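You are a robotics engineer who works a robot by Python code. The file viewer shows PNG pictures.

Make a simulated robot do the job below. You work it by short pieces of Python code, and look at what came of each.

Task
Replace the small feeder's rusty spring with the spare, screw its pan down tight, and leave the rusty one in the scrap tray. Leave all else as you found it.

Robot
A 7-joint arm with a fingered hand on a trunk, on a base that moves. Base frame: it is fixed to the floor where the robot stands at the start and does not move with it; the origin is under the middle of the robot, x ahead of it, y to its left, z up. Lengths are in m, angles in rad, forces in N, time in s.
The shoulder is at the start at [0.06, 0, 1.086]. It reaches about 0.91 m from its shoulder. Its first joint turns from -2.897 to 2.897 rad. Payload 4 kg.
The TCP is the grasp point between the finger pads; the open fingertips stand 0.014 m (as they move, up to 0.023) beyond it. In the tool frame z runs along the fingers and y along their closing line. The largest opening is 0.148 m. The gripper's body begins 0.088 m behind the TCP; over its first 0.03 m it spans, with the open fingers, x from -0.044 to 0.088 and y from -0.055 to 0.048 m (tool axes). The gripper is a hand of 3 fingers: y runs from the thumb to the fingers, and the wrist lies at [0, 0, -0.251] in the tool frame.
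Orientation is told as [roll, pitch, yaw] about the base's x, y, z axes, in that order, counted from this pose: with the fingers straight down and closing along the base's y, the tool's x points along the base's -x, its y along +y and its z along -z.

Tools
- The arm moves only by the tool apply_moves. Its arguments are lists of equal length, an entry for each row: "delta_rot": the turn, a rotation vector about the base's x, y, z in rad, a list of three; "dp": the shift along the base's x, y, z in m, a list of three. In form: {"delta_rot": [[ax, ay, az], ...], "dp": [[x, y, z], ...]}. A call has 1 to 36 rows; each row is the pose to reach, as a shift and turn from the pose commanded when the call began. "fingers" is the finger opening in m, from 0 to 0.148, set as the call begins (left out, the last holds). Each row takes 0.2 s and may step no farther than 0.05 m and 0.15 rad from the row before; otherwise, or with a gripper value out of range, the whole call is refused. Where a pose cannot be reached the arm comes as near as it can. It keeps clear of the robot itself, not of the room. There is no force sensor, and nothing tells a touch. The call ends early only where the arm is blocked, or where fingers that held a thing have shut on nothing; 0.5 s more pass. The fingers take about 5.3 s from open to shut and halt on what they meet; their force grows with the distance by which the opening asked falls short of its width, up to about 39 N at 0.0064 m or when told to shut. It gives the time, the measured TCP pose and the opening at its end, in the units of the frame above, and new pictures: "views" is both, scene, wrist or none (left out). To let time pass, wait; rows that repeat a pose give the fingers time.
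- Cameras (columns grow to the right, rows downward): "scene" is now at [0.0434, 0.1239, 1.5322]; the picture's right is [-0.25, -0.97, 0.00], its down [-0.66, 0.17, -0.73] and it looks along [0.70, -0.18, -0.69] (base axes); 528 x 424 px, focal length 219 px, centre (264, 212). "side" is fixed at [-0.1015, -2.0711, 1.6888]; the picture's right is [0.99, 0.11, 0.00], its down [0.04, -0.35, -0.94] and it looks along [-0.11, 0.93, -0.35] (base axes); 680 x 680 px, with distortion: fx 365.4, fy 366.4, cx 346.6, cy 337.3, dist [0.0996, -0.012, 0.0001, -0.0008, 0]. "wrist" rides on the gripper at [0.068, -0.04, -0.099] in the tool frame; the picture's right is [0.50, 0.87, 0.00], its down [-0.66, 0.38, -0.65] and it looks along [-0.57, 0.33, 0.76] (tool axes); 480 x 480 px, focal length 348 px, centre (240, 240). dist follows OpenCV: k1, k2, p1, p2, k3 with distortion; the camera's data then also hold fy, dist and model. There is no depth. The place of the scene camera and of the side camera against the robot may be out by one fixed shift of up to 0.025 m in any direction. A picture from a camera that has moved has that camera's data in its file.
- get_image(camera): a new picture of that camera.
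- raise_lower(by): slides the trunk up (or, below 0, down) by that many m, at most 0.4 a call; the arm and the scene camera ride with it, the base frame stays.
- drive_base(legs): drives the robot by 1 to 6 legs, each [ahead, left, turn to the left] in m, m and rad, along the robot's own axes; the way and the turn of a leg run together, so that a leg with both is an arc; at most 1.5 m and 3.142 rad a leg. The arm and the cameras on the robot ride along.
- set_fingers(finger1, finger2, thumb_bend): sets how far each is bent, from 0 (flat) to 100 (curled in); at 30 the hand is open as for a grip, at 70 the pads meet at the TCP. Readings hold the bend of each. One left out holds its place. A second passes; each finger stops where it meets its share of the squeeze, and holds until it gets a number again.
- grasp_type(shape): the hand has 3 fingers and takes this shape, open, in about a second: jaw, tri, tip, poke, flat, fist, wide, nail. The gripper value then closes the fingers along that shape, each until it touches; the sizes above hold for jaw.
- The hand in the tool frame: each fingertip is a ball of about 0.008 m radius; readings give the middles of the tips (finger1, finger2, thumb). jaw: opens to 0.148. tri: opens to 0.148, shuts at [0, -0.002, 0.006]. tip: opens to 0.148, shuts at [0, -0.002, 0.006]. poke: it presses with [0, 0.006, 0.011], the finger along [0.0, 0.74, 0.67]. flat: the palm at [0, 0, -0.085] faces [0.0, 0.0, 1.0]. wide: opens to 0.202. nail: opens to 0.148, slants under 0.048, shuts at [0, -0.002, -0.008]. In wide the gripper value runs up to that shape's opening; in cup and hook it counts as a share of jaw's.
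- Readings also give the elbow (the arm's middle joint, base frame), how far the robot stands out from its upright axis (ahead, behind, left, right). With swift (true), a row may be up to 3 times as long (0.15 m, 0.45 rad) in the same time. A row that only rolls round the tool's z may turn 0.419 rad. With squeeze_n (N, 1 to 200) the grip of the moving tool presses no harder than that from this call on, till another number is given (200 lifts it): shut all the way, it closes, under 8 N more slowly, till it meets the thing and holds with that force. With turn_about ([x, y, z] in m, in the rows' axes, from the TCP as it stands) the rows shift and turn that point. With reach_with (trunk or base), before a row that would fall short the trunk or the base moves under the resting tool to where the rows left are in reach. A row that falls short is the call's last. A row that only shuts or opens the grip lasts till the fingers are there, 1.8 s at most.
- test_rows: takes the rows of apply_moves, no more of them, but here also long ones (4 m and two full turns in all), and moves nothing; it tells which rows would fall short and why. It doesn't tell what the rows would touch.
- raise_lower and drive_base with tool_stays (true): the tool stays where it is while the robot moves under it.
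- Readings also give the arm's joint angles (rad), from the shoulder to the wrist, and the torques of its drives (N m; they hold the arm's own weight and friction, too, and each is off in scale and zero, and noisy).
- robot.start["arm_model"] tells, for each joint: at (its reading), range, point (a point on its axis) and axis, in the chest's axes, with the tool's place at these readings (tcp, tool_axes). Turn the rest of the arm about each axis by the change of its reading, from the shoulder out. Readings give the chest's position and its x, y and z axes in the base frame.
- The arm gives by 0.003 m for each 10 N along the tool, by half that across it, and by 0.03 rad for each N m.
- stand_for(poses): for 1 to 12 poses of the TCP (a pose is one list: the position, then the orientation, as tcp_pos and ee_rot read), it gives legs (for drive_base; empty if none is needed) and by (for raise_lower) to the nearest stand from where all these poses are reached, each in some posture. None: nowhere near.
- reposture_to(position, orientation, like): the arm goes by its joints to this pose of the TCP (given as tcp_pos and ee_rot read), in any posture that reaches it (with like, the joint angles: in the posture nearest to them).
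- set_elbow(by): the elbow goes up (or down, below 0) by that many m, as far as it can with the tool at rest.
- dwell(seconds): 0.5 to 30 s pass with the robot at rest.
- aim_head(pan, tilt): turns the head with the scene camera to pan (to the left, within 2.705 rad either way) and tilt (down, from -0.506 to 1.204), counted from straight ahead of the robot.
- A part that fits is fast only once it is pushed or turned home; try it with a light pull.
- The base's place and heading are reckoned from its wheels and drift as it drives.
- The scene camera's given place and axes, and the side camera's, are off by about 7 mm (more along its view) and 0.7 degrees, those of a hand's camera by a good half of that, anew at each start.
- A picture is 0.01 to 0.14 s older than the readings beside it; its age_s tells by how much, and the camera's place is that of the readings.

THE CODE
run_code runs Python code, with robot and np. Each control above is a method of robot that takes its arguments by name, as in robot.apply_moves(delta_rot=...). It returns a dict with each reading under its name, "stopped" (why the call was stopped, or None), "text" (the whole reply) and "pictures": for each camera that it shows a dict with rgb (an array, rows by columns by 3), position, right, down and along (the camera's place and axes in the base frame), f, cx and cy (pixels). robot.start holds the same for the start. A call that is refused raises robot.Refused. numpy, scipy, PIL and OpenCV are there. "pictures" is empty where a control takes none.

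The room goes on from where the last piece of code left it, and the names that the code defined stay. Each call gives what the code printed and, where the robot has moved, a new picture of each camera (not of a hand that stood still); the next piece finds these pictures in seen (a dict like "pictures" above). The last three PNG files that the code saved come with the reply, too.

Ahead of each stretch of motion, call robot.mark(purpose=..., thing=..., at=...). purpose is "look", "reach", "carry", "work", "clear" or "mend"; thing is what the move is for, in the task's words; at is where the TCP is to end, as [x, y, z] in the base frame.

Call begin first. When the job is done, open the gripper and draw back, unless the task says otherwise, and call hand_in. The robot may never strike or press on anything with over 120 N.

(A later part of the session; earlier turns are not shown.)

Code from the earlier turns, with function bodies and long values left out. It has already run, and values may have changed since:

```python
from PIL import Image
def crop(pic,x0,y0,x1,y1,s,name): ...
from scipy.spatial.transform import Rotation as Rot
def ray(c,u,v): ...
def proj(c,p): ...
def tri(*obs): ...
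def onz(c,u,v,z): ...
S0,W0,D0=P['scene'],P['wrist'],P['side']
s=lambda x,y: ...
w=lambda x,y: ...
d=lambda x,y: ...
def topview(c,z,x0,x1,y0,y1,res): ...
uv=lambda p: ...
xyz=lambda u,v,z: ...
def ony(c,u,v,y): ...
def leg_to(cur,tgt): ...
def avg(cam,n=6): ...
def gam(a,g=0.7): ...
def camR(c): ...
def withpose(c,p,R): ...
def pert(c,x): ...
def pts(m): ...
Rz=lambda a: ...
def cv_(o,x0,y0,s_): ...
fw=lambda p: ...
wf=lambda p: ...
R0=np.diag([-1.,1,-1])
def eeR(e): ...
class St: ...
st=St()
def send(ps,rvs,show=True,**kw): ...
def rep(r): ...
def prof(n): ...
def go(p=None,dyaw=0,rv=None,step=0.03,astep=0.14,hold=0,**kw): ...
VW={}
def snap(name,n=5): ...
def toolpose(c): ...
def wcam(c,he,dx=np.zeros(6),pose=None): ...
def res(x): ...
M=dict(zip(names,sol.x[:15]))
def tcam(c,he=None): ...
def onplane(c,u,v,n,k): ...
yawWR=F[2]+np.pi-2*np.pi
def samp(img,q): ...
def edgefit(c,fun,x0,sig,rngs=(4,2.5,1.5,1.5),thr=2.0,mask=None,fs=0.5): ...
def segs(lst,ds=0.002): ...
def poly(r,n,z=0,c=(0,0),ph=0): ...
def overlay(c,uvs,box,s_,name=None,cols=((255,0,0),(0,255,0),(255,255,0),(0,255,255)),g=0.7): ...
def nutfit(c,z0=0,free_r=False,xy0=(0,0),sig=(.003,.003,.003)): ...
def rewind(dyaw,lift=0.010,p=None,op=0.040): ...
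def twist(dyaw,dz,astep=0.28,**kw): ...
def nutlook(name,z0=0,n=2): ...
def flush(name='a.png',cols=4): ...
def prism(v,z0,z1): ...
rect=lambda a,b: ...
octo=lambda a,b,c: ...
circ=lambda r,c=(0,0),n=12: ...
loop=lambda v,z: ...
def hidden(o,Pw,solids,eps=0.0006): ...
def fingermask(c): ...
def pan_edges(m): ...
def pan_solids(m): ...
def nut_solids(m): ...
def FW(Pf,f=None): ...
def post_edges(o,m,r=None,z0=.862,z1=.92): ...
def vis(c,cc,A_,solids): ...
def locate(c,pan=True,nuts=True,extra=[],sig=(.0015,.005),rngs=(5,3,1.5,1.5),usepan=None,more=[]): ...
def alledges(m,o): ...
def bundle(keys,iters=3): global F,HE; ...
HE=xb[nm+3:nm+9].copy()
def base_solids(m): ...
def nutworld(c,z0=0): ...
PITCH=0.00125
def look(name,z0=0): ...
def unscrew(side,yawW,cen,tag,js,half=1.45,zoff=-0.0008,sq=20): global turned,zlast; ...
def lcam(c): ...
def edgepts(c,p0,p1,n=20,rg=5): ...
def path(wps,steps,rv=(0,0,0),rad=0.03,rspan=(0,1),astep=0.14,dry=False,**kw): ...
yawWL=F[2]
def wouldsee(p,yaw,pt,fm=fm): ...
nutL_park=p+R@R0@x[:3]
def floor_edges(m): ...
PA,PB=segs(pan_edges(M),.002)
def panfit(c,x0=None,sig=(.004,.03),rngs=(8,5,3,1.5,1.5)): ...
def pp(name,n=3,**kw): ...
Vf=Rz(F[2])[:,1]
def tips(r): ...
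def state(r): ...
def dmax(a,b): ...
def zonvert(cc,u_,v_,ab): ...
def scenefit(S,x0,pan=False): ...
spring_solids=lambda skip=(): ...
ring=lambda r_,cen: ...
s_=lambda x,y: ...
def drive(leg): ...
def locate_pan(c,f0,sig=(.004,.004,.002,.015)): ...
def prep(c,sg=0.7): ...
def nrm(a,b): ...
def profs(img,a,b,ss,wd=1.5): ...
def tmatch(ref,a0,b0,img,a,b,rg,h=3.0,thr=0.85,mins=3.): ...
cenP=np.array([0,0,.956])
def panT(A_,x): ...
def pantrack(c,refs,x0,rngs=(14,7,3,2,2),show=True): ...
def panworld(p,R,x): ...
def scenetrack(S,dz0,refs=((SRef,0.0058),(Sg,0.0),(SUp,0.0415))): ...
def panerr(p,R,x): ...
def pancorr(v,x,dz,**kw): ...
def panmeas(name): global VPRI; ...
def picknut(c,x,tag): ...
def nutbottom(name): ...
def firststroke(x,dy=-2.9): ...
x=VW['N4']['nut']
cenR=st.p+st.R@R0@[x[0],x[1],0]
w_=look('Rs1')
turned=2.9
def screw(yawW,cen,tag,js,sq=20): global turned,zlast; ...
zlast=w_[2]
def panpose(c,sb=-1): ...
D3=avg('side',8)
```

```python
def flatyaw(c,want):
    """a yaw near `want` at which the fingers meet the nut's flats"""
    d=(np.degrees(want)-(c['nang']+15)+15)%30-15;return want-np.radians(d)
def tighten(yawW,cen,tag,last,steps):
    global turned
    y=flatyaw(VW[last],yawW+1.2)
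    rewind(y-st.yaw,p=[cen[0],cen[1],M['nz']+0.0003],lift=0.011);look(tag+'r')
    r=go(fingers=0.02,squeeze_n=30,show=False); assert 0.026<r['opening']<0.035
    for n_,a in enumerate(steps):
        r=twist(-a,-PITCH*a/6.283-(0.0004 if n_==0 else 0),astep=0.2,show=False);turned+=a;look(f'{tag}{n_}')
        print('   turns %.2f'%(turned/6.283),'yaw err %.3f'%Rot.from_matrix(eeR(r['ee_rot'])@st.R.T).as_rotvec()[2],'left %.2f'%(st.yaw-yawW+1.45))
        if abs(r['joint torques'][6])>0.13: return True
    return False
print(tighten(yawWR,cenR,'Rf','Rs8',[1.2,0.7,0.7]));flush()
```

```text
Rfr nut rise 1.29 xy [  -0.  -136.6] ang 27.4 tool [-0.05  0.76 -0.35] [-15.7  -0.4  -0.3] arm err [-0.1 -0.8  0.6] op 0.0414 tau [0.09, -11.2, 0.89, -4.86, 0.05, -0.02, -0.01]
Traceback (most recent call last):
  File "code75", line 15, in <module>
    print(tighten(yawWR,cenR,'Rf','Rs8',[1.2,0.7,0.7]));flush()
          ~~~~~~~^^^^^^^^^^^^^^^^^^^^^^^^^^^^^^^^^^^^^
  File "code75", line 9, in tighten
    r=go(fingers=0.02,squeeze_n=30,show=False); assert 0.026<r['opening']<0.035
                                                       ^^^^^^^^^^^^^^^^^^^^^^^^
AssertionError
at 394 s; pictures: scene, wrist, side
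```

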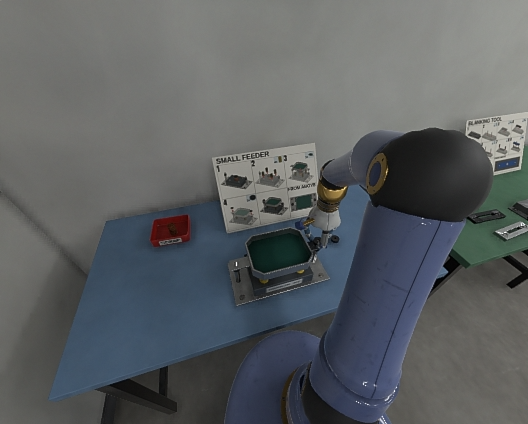

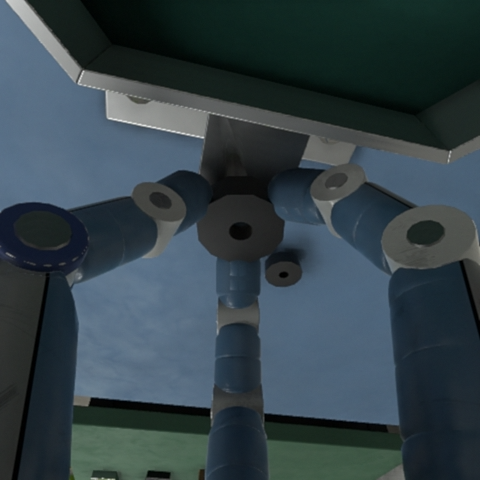

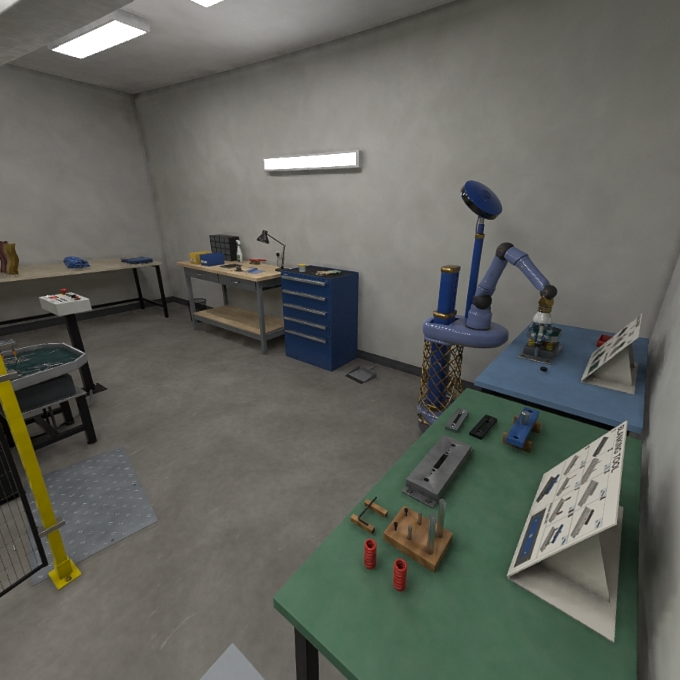

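```python
state(st.r)
def creep(tag,steps,yawW,lim=0.13):
    global turned
    for n_,a in enumerate(steps):
        r=twist(-a,-PITCH*a/6.283-(0.0004 if a>1 else 0),astep=0.2,show=False);turned+=a;look(f'{tag}{n_}')
        print('   turns %.2f'%(turned/6.283),'yaw err %.3f'%Rot.from_matrix(eeR(r['ee_rot'])@st.R.T).as_rotvec()[2],'left %.2f'%(st.yaw-yawW+1.45),r['stopped'])
        if abs(r['joint torques'][6])>lim or r['stopped']: return True
    return False
assert st.r['opening']>0.023
print(creep('Rf',[1.2,0.7,0.7],yawWR));flush()
```

```text
394.2 0.0246 [63.0, 63.0, 63.0] [(20.2, 6.0), (21.5, 5.8), (18.5, 6.9)] [-1.8  1.   0.3] [-0.14, -12.86, 0.82, -6.71, 0.11, 0.07, -0.02]
Rf0 nut rise 2.82 xy [  -1.  -135.8] ang 20.1 tool [ 0.13  0.59 -0.8 ] [13.3 -0.5 -0.4] arm err [0.1 0.5 2.4] op 0.0252 tau [0.66, -11.95, -1.42, -6.64, -0.54, -0.34, 0.01]
   turns 3.88 yaw err 0.001 left 1.52 None
Rf1 nut rise -0.13 xy [  -2.8 -137.4] ang 9.3 tool [ 0.02  0.9  -0.51] [-16.6  -0.5  -0.5] arm err [-1.6 -0.3 -0.2] op 0.0253 tau [0.52, -12.98, -2.56, -5.99, -0.77, 0.34, 0.01]
   turns 3.99 yaw err -0.002 left 0.82 None
Rf2 nut rise -0.60 xy [  -0.2 -136.8] ang 29.8 tool [-0.35  0.89 -0.47] [-16.8  -0.3  -0.2] arm err [ 0.9 -2.  -0.5] op 0.0257 tau [0.92, -12.49, -1.07, -5.9, -0.38, -0.16, 0.03]
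   turns 4.11 yaw err 0.008 left 0.12 None
False
at 399 s; pictures: scene, wrist, side, a.png
```

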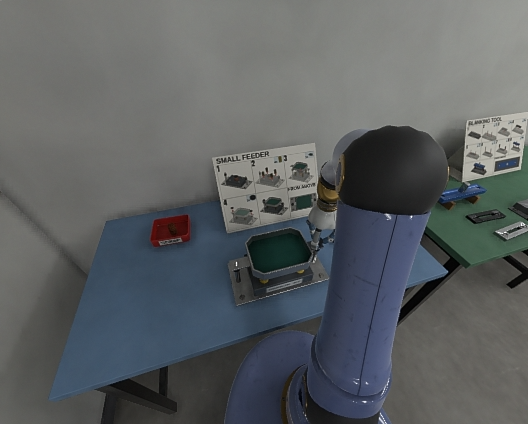

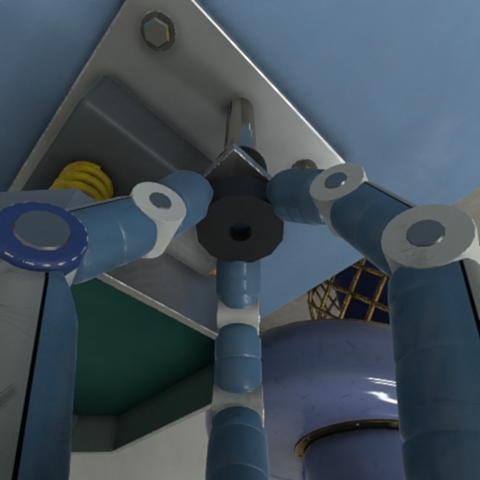

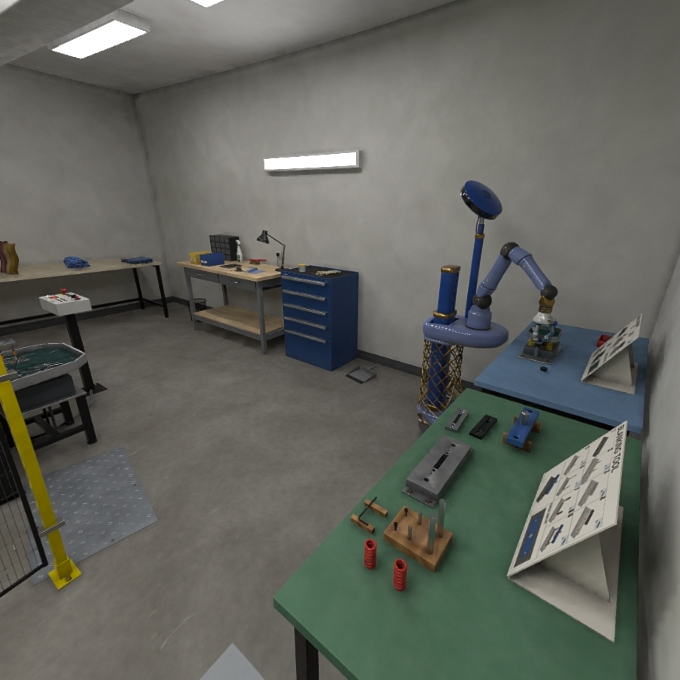

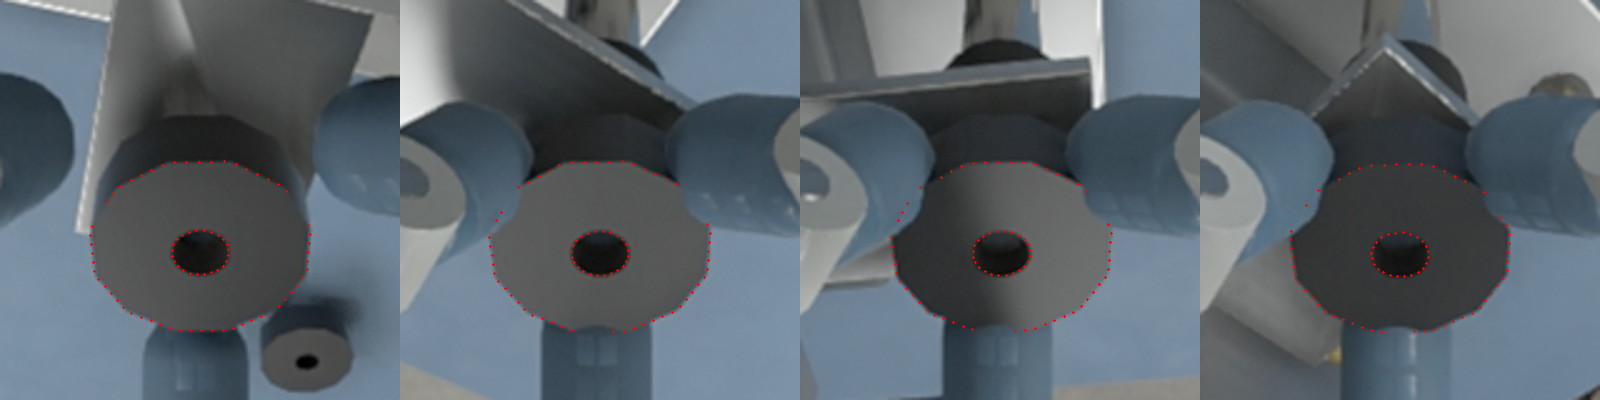

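```python
def regrip(yawW,cen,tag,last,dz=-0.0008,start=1.2):
    y=flatyaw(VW[last],yawW+start)
    rewind(y-st.yaw,p=[cen[0],cen[1],M['nz']+dz],lift=0.011);look(tag+'r')
    r=go(fingers=0.02,squeeze_n=30,show=False); assert 0.023<r['opening']<0.035
regrip(yawWR,cenR,'Rg','Rf2')
print(creep('Rg',[0.5,0.5,0.5,0.5,0.5],yawWR));flush()
Image.fromarray(np.hstack([overlay(VW[k],[],(218,210,260,250),12,g=.45) for k in ('g1','Rf2',list(VW)[-1])])).save('b.png')
```

```text
Rgr nut rise 1.43 xy [  -0.1 -135.3] ang 29.6 tool [ 0.87 -1.14 -0.9 ] [-14.9  -0.8  -0.4] arm err [ 1.1 -1.6  1.3] op 0.0396 tau [0.15, -10.45, 0.82, -5.27, 0.04, 0.15, -0.02]
Rg0 nut rise 0.57 xy [  -1.  -133.2] ang 8.4 tool [ 1.42 -0.94 -1.84] [ 8.1 -0.5 -0.3] arm err [ 0.1  0.7 -0.3] op 0.0275 tau [-0.1, -11.6, 0.59, -6.45, 0.45, -0.08, 0.23]
   turns 4.19 yaw err 0.010 left 2.27 None
True
at 405 s; pictures: scene, wrist, side, a.png, b.png
```

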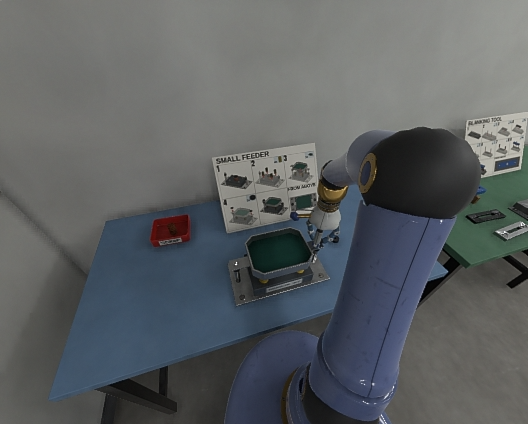

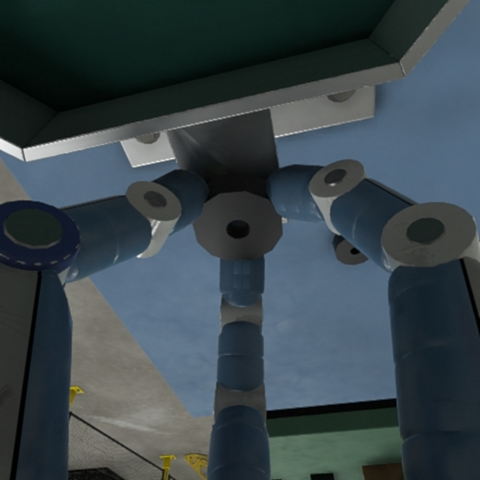

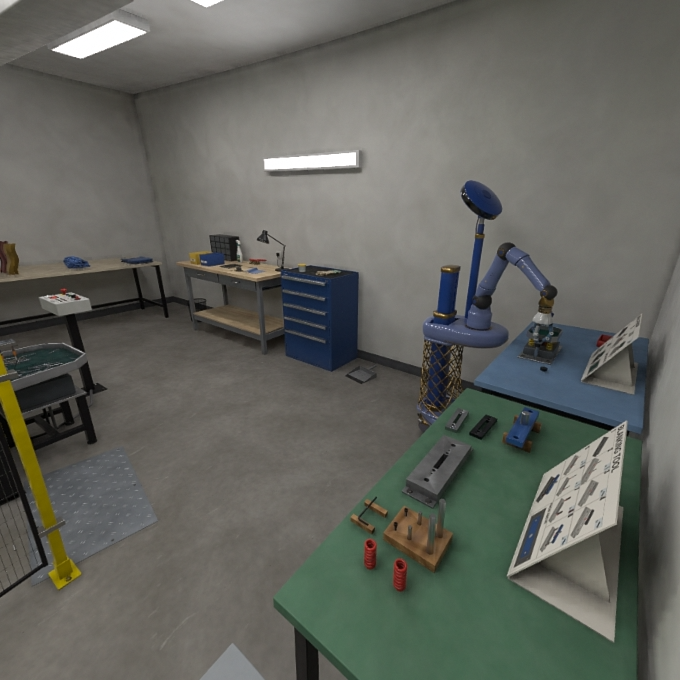

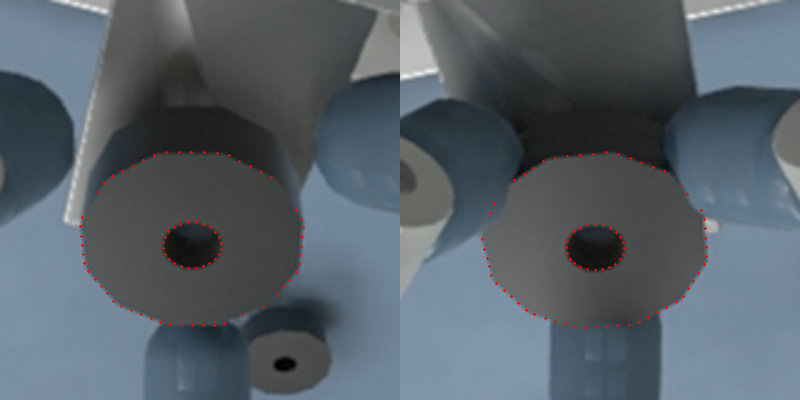

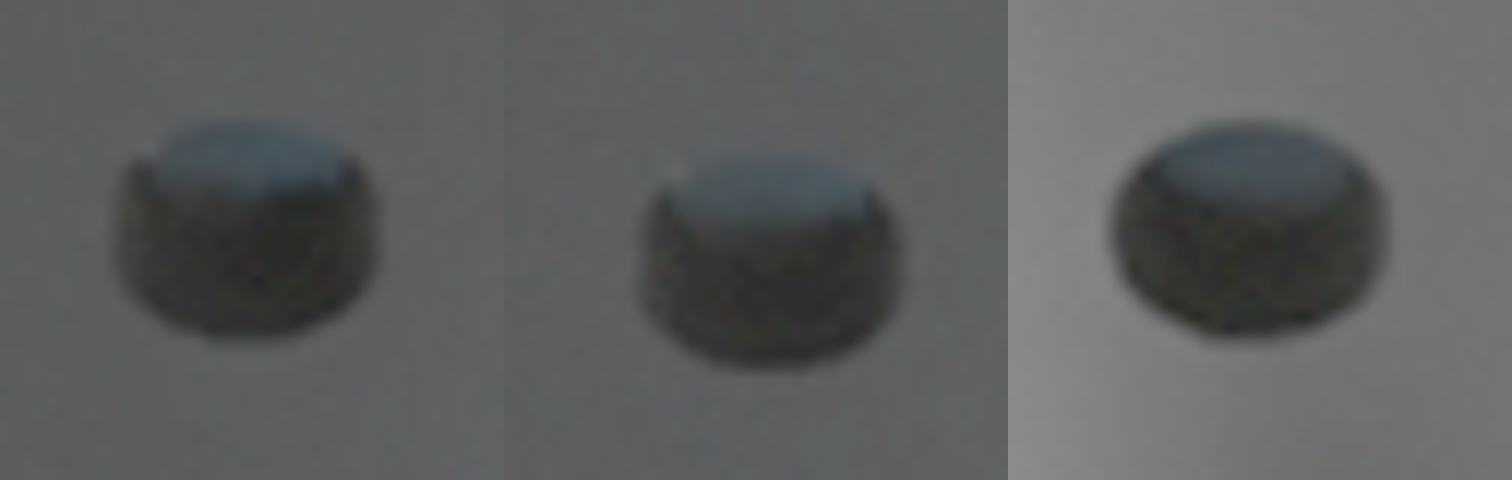

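```python
def snug(tag,last,n=5,lim=0.6):
    prev=VW[last];adv=[]
    for k in range(n):
        r=twist(-0.17,0,show=False);look(f'{tag}{k}');c=VW[f'{tag}{k}']
        dh=-np.degrees(Rot.from_matrix(eeR(r['ee_rot'])@eeR(prev['r']['ee_rot']).T).as_rotvec()[2]);lag=-((np.degrees(c['nut'][3]-prev['nut'][3])+20)%30-20)
        print('   hand %.1f nut %.1f torque %.2f'%(dh,dh-lag,r['joint torques'][6]),r['stopped']);adv.append(dh-lag)
        flat=r['joint torques'][6]<prev['r']['joint torques'][6]+0.03;prev=c
        if r['joint torques'][6]>lim or r['stopped'] or (adv[-1]<1.5 and flat): break
snug('Rh','Rg0',4);flush()
```

```text
Rh0 nut rise 0.60 xy [  -0.7 -133.3] ang 0.8 tool [ 1.47 -0.76 -1.83] [ 5.8 -0.5 -0.4] arm err [ 0.1  0.9 -0.3] op 0.0275 tau [-1.38, -12.24, 1.64, -5.88, 0.77, -0.22, 0.29]
   hand 10.0 nut 7.7 torque 0.29 None
Rh1 nut rise 0.24 xy [   0.2 -133.5] ang 22.2 tool [ 1.34 -0.63 -1.73] [ 5.  -0.4 -0.2] arm err [ 0.7  0.6 -0.6] op 0.0275 tau [-0.81, -11.66, 1.46, -6.0, 0.92, 0.04, 0.36]
   hand 9.3 nut 8.5 torque 0.36 None
Rh2 nut rise 0.12 xy [   0.1 -135.2] ang 13.8 tool [ 1.4  -0.59 -1.9 ] [ 3.7 -0.7 -0.3] arm err [-0.3 -0.5 -0.9] op 0.0278 tau [-1.43, -12.35, 0.89, -5.58, 1.0, -0.13, 0.47]
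   hand 9.7 nut 8.4 torque 0.47 None
Rh3 nut rise 2.24 xy [   1.  -134.5] ang 6.3 tool [ 1.57 -0.54 -2.14] [ 1.7 -0.2 -0.1] arm err [0.6 0.  1. ] op 0.028 tau [-1.42, -11.81, 0.93, -6.78, 1.06, -0.48, 0.63]
   hand 9.2 nut 7.2 torque 0.63 None
at 407 s; pictures: scene, wrist, side, a.png
```

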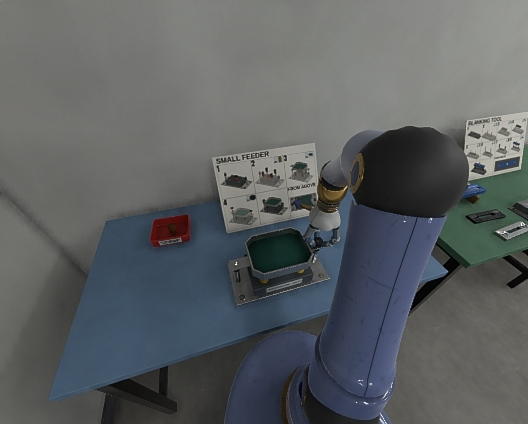

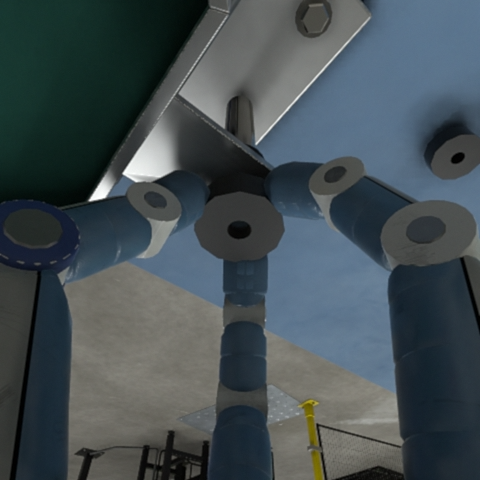

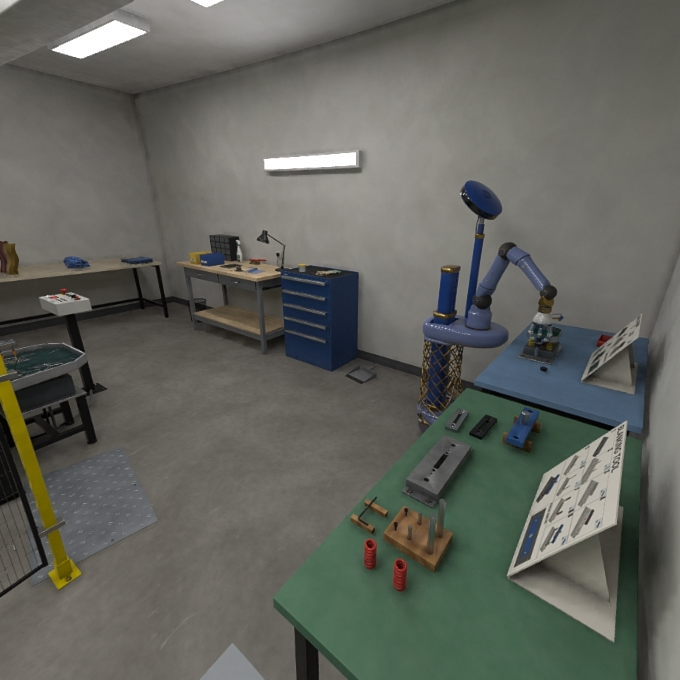

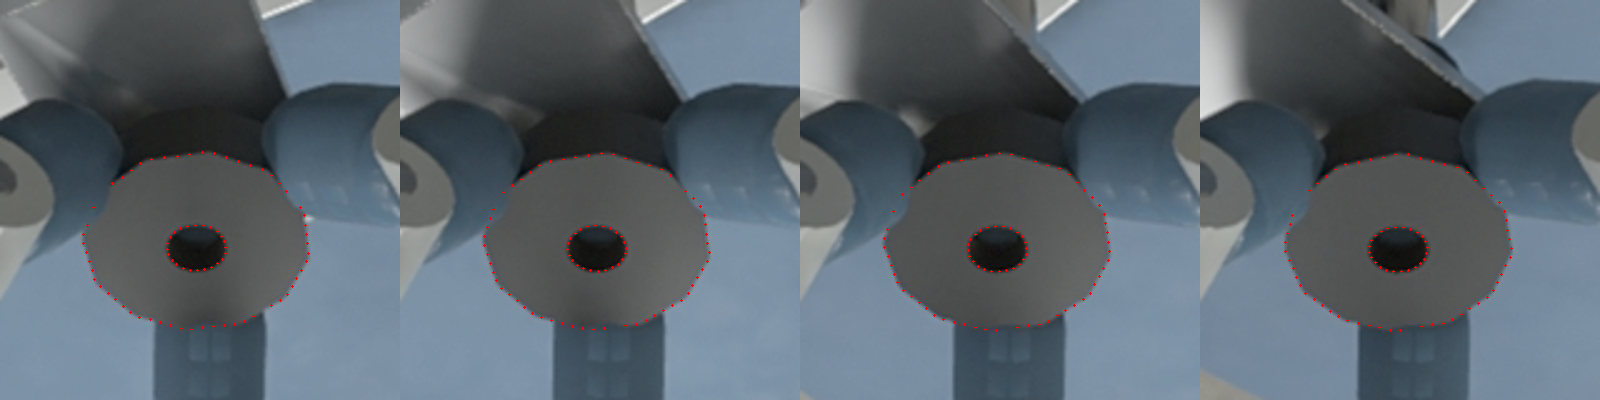

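```python
snug('Ri','Rh3',4,lim=1.0);flush()
```

```text
Ri0 nut rise 3.60 xy [  -0.6 -136.1] ang 3.5 tool [-1.15 -0.18 -1.58] [-5.3 -0.1 -0.7] arm err [ 1.  -1.4  2.9] op 0.0282 tau [-0.43, -12.0, -0.26, -4.42, 0.36, 1.48, 0.5]
   hand 10.3 nut 3.3 torque 0.50 None
Ri1 nut rise 4.30 xy [   1.9 -134.1] ang 3.5 tool [ 2.22 -0.04 -0.53] [-15.2  -0.1  -0.4] arm err [1.6 1.2 4.6] op 0.0239 tau [6.06, -13.97, -5.97, -9.52, -3.21, -1.17, -0.12]
   hand 9.5 nut -0.3 torque -0.12 None
at 409 s; pictures: scene, wrist, side, a.png
```

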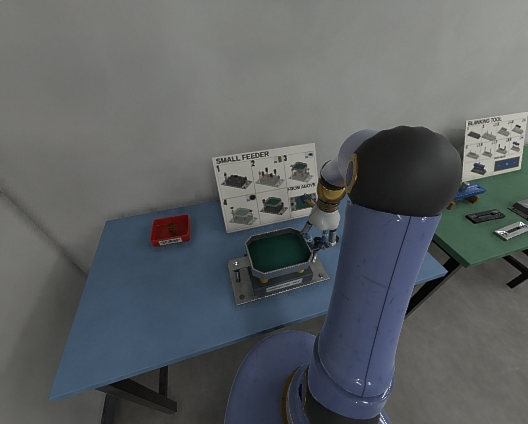

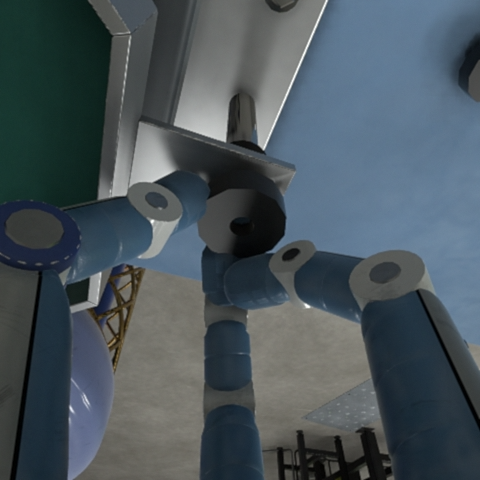

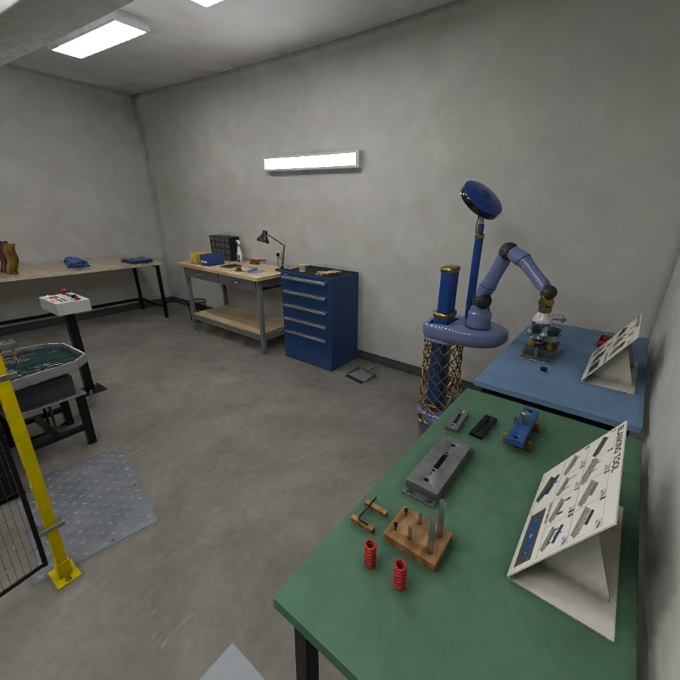

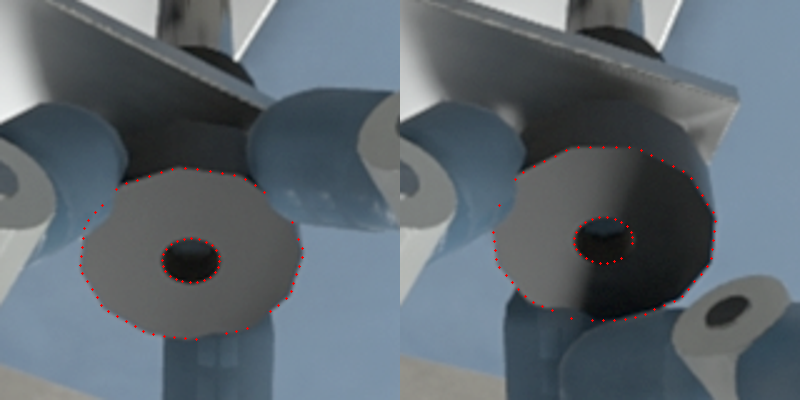

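```python
robot.mark(purpose='clear',thing="right thumb nut of the pan",at=(st.p+[0,0,0.025]).tolist())
zs=[0,0.0005,0.003,0.008,0.015,0.022,0.026]
r=send([st.p+[0,0,z] for z in zs],[[0,0,0]]*len(zs),fingers=0.046);state(r);print(r['fingertips'])
look('Rdone',0.024);flush()
```

```text
t 411.3 tcp [0.6944, -0.0876, 1.001] err mm [-1.5  1.2  2.4] rot err [-0.     0.     0.004] open 0.0808 bend [58.0, 58.0, 38.0]  
   q [0.424, 0.243, -0.002, 1.929, 0.0, 0.967, 1.337] tau [-0.37, -10.1, 0.16, -5.78, -0.03, 0.11, -0.01] trunk 0.069
411.3 0.0808 [58.0, 58.0, 38.0] [(31.1, 5.9), (29.6, 5.8), (62.8, 6.0)] [-1.5  1.2  2.4] [-0.37, -10.1, 0.16, -5.78, -0.03, 0.11, -0.01]
[[0.0273, 0.0149, 0.0059], [-0.0257, 0.0146, 0.0058], [-0.0002, -0.0628, 0.006]]
Rdone nut rise -0.15 xy [   0.1 -137. ] ang 3.1 tool [ 1.59 -0.74 26.14] [-15.5  -0.1  -0.3] arm err [-1.6 -1.2  0.9] op 0.0808 tau [-0.37, -10.1, 0.16, -5.78, -0.03, 0.11, -0.01]
at 411 s; pictures: scene, wrist, side, a.png
```

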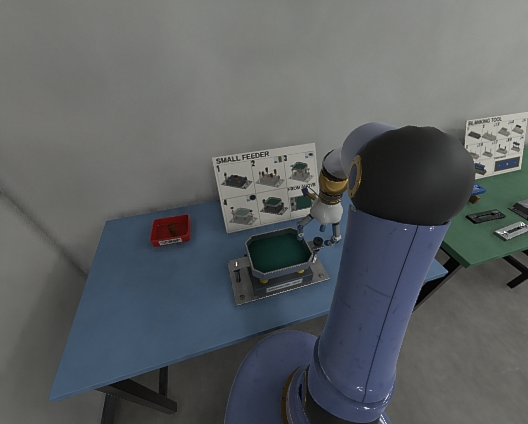

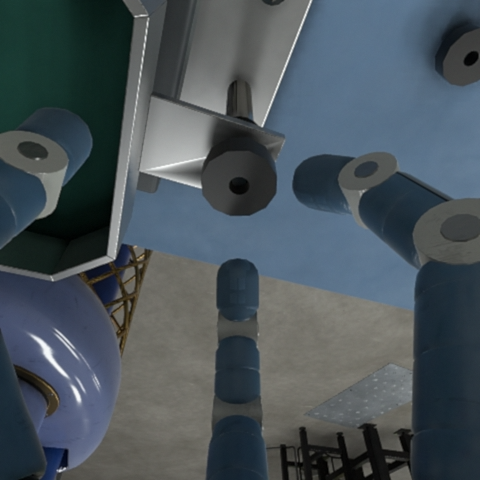

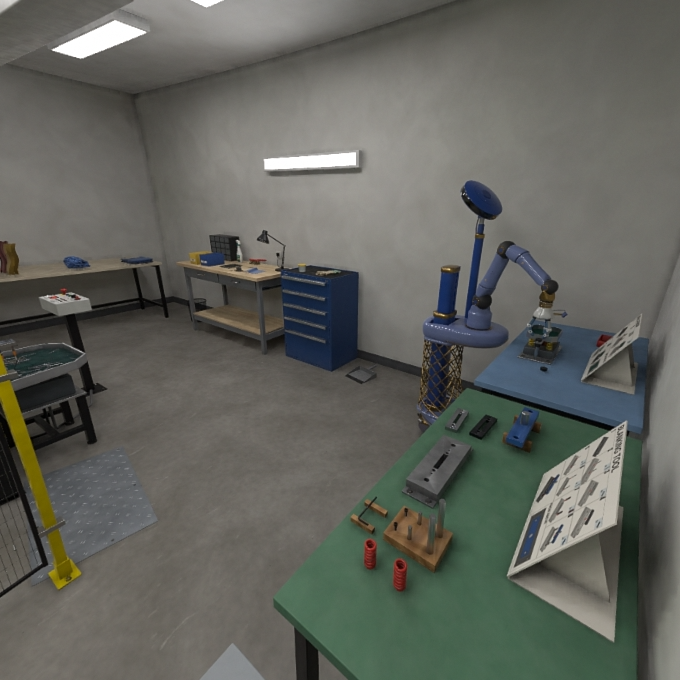

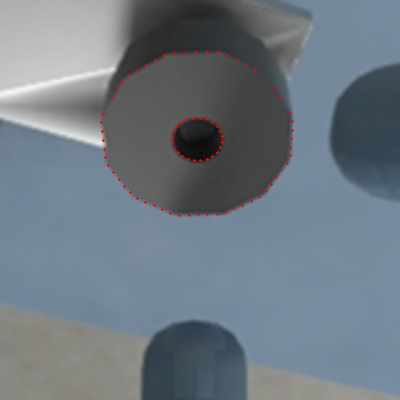

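```python
import inspect
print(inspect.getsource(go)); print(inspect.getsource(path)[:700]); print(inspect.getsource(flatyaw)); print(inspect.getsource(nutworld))
for cam in ('scene','wrist'):
    r=robot.get_image(camera=cam); im=Image.fromarray(r['pictures'][cam]['rgb']); im.resize((im.width*2,im.height*2),Image.BICUBIC).save(cam+'.png')
print(st.r['text'])
```

```text
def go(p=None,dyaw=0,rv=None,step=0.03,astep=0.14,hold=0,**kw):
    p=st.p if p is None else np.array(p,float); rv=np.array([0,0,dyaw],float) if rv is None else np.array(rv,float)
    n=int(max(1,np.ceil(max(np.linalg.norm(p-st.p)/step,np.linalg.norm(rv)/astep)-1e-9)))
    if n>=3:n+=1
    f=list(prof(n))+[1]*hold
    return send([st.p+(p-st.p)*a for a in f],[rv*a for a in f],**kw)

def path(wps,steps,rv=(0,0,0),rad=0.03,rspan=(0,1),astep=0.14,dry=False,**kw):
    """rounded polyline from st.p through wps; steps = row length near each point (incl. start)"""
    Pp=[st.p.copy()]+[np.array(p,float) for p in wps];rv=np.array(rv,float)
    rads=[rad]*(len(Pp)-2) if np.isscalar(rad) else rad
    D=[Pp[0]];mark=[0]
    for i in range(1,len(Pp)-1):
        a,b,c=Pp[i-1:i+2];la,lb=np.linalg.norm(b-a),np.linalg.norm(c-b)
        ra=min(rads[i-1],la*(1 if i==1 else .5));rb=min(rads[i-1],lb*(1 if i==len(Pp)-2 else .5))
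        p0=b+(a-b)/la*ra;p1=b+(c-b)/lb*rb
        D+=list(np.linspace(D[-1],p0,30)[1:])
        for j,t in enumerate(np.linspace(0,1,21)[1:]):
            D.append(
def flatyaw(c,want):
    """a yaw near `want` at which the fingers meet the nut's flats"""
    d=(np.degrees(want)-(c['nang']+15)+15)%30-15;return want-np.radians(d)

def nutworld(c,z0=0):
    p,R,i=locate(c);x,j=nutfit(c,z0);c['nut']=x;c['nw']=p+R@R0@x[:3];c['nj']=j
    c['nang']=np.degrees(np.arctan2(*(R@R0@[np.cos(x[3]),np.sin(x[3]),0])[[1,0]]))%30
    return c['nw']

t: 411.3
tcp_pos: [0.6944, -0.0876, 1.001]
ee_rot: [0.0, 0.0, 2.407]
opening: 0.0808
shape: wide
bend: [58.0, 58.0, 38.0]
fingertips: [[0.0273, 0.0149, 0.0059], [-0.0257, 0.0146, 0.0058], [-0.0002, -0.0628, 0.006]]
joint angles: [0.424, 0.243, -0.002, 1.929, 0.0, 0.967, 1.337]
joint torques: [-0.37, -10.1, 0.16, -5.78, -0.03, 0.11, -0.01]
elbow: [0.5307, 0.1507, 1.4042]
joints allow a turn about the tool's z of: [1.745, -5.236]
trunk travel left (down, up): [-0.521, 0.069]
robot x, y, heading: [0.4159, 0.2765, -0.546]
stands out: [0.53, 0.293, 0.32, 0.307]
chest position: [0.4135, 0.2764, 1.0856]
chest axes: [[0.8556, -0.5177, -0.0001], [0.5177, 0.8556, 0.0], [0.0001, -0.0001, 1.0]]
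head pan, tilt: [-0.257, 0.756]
at 412 s; pictures: scene.png, wrist.png
```

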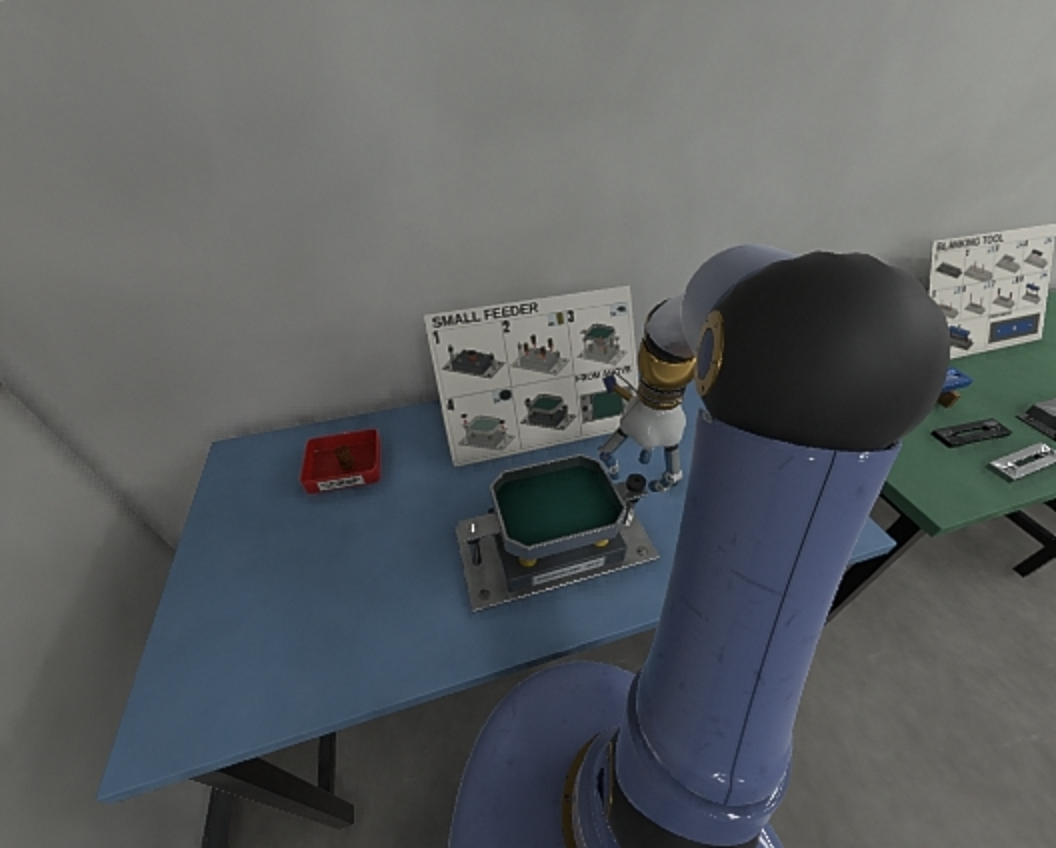

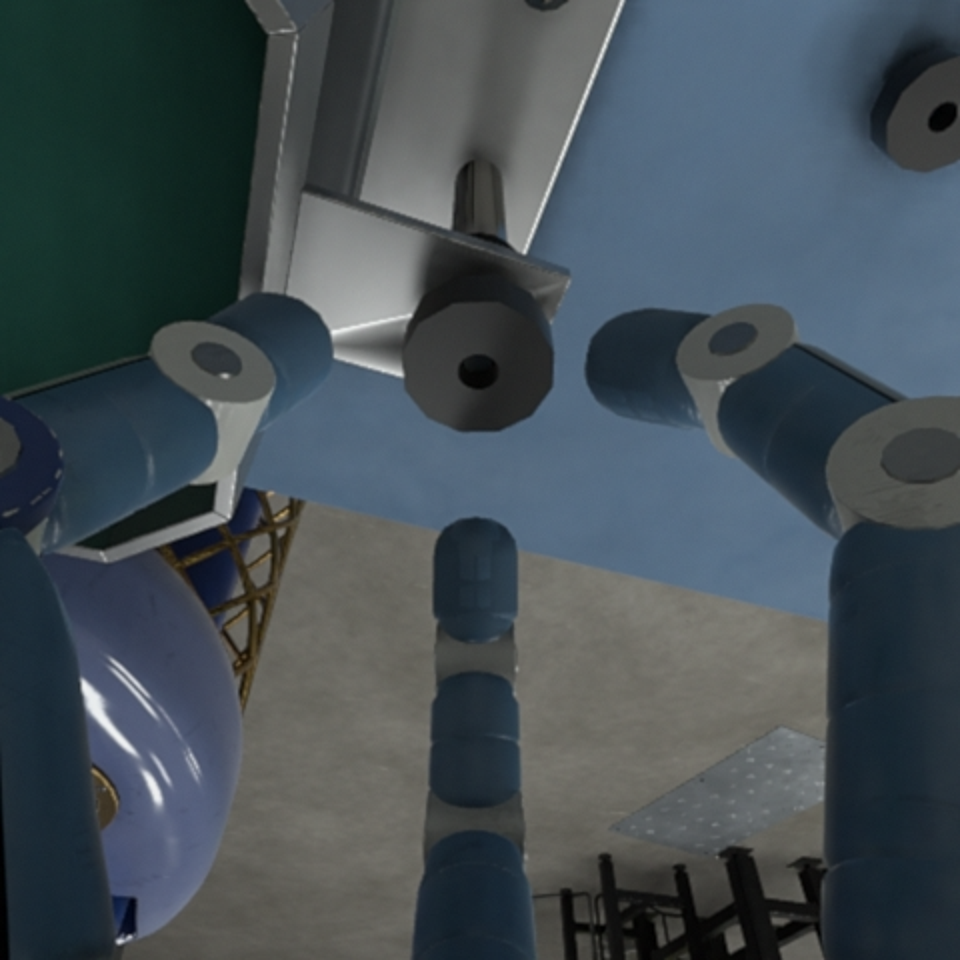

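```python
r=robot.get_image(camera='wrist');print(r['text'])
c=snap('preL',3);p,R,i=locate(c);print(p,st.p,i['n'],i['med'])
print(onz(lcam(c),942/2,117/2,0.8687), nutL_park)
tgt=np.array([nutL_park[0],nutL_park[1],0.8687+0.024])
for y in (-1.0,-0.5,0):
    print(y,path([[ (st.p[0]+tgt[0])/2,(st.p[1]+tgt[1])/2-0.03,1.005],[tgt[0],tgt[1],0.95],tgt],[.01,.02,.02,.01],rv=[0,0,y-st.yaw],rspan=(0.03,0.92),dry=True))
```

```text
taken
[ 0.6942 -0.09    0.9994] [ 0.6959 -0.0888  0.9986] 225 0.3034311975689774
[ 0.6886 -0.2294  0.8687] [ 0.6878 -0.229   0.8687]
-1.0 ('every row is in reach\nfingertips at the last pose, as now bent (base frame): [[0.686, -0.198, 0.887], [0.714, -0.242, 0.887], [0.657, -0.248, 0.887]]', 23)
-0.5 ('every row is in reach\nfingertips at the last pose, as now bent (base frame): [[0.672, -0.203, 0.887], [0.717, -0.227, 0.887], [0.67, -0.26, 0.887]]', 27)
0 ('every row is in reach\nfingertips at the last pose, as now bent (base frame): [[0.661, -0.213, 0.887], [0.713, -0.213, 0.887], [0.687, -0.264, 0.887]]', 30)
at 412 s; pictures: scene, wrist, side
```

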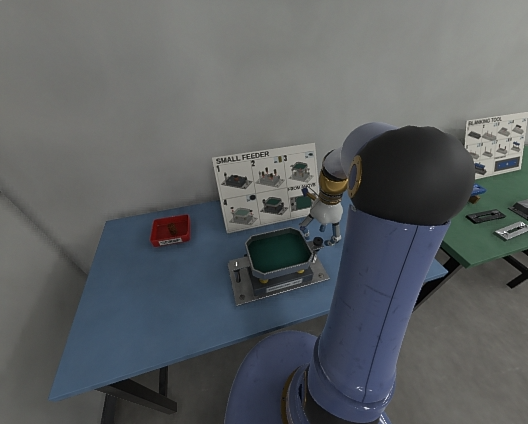

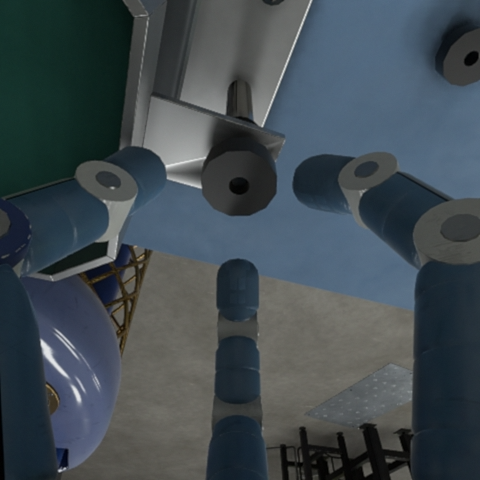

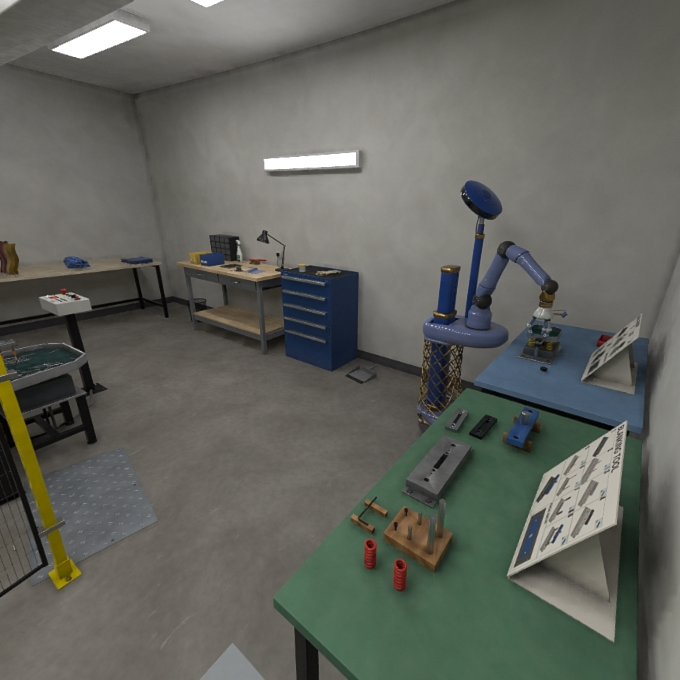

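```python
tgt=np.array([nutL_park[0]+0.0008,nutL_park[1],0.8687+0.024])
robot.mark(purpose='reach',thing='second thumb nut of the pan',at=[float(tgt[0]),float(tgt[1]),0.868])
r=path([[ (st.p[0]+tgt[0])/2,(st.p[1]+tgt[1])/2-0.03,1.008],[tgt[0],tgt[1],0.95],tgt],[.01,.02,.02,.01],rv=[0,0,-1.1-st.yaw],rspan=(0.05,0.92),fingers=0.05,show=False);state(r);print(r['stopped'],r['joint angles'])
c=snap('pl0');x,j=nutfit(c,0.024);print(np.round(x[:3]*1000,2),np.round(np.degrees(x[3:6]),1),j['n'],j['med'])
overlay(c,[j['uv'][j['ok']]],(120,80,360,320),3,'a.png');
```

```text
417.1 0.0493 [57.0, 57.0, 56.0] [(32.6, 6.6), (32.0, 6.6), (32.2, 6.4)] [-0.2  1.3 -0.3] [-0.53, -16.36, 2.3, -5.1, 0.0, 0.0, 0.03]
None [0.913, 0.77, 0.487, 1.525, -0.408, 0.949, -1.323]
[ 0.11 -0.29 23.69] [ 3.3 -0.  -0.1] 83 0.1360505493750675
at 417 s; pictures: scene, wrist, side, a.png
```

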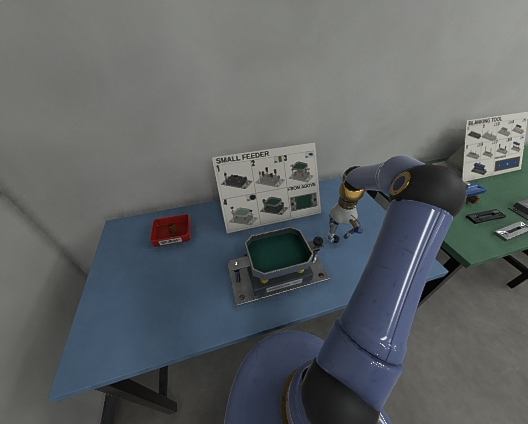

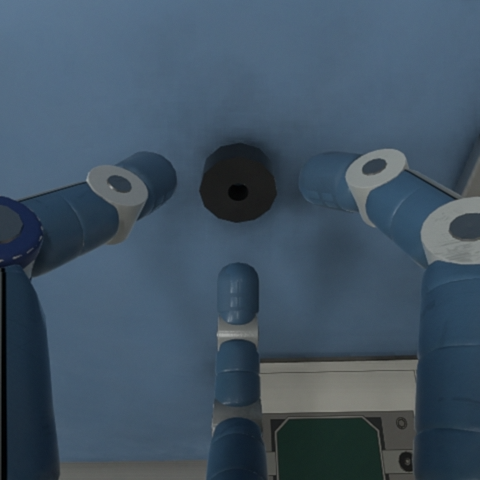

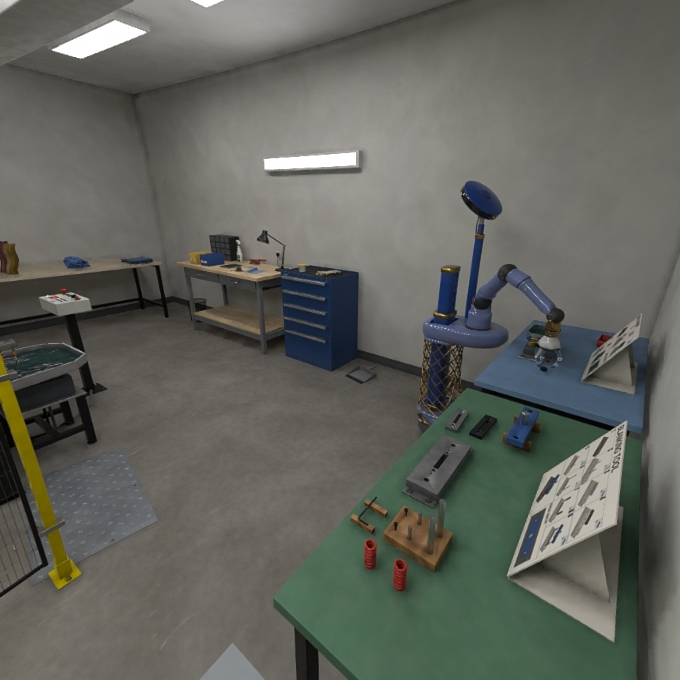

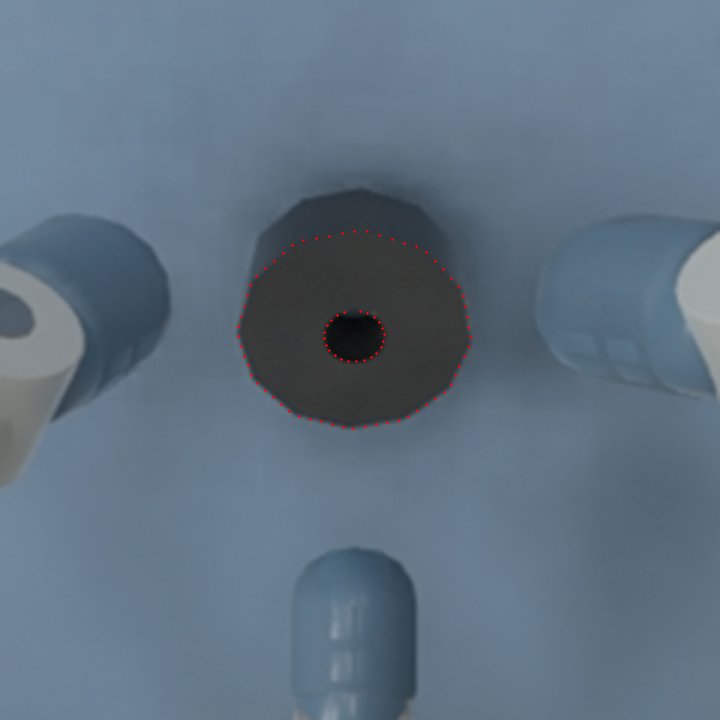

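```python
picknut(c,x,'pl')
c=snap('pl2',3);x,j=nutfit(c,-0.001);print(np.round(x[:3]*1000,2),np.round(np.degrees(x[3:6]),1),j['n'],j['med'],st.yaw)
overlay(c,[j['uv'][j['ok']]],(120,80,360,320),3,'a.png');
sl=fw([0,0.1365,1.018]);print(sl)
print(path([[st.p[0],st.p[1],1.03],[sl[0]-0.03*Vf[0],sl[1]-0.03*Vf[1],1.03],sl],[.008,.03,.025,.01],rv=[0,0,yawWL+1.45-st.yaw],rspan=(0.1,0.97),dry=True))
```

```text
[ 0.6882 -0.2283  0.8689] -11.68694170220277
[0.34 0.76 0.04] [-15.2  -0.5  -0.5]
419.7 0.0288 [64.0, 64.0, 63.0] [(20.1, 4.9), (20.9, 5.5), (19.3, 5.8)] [1.2 0.1 1.3] [-0.26, -16.6, 2.82, -4.84, -0.03, 0.07, 0.01]
[ 0.01  0.1  -1.59] [-13.6  -1.   -0. ] 79 0.1694784604337457 -0.8960243878079311
[0.8369 0.1439 1.018 ]
('every row is in reach\nfingertips at the last pose, as now bent (base frame): [[0.817, 0.137, 1.013], [0.84, 0.165, 1.013], [0.852, 0.132, 1.013]]', 25)
at 420 s; pictures: scene, wrist, side, a.png
```

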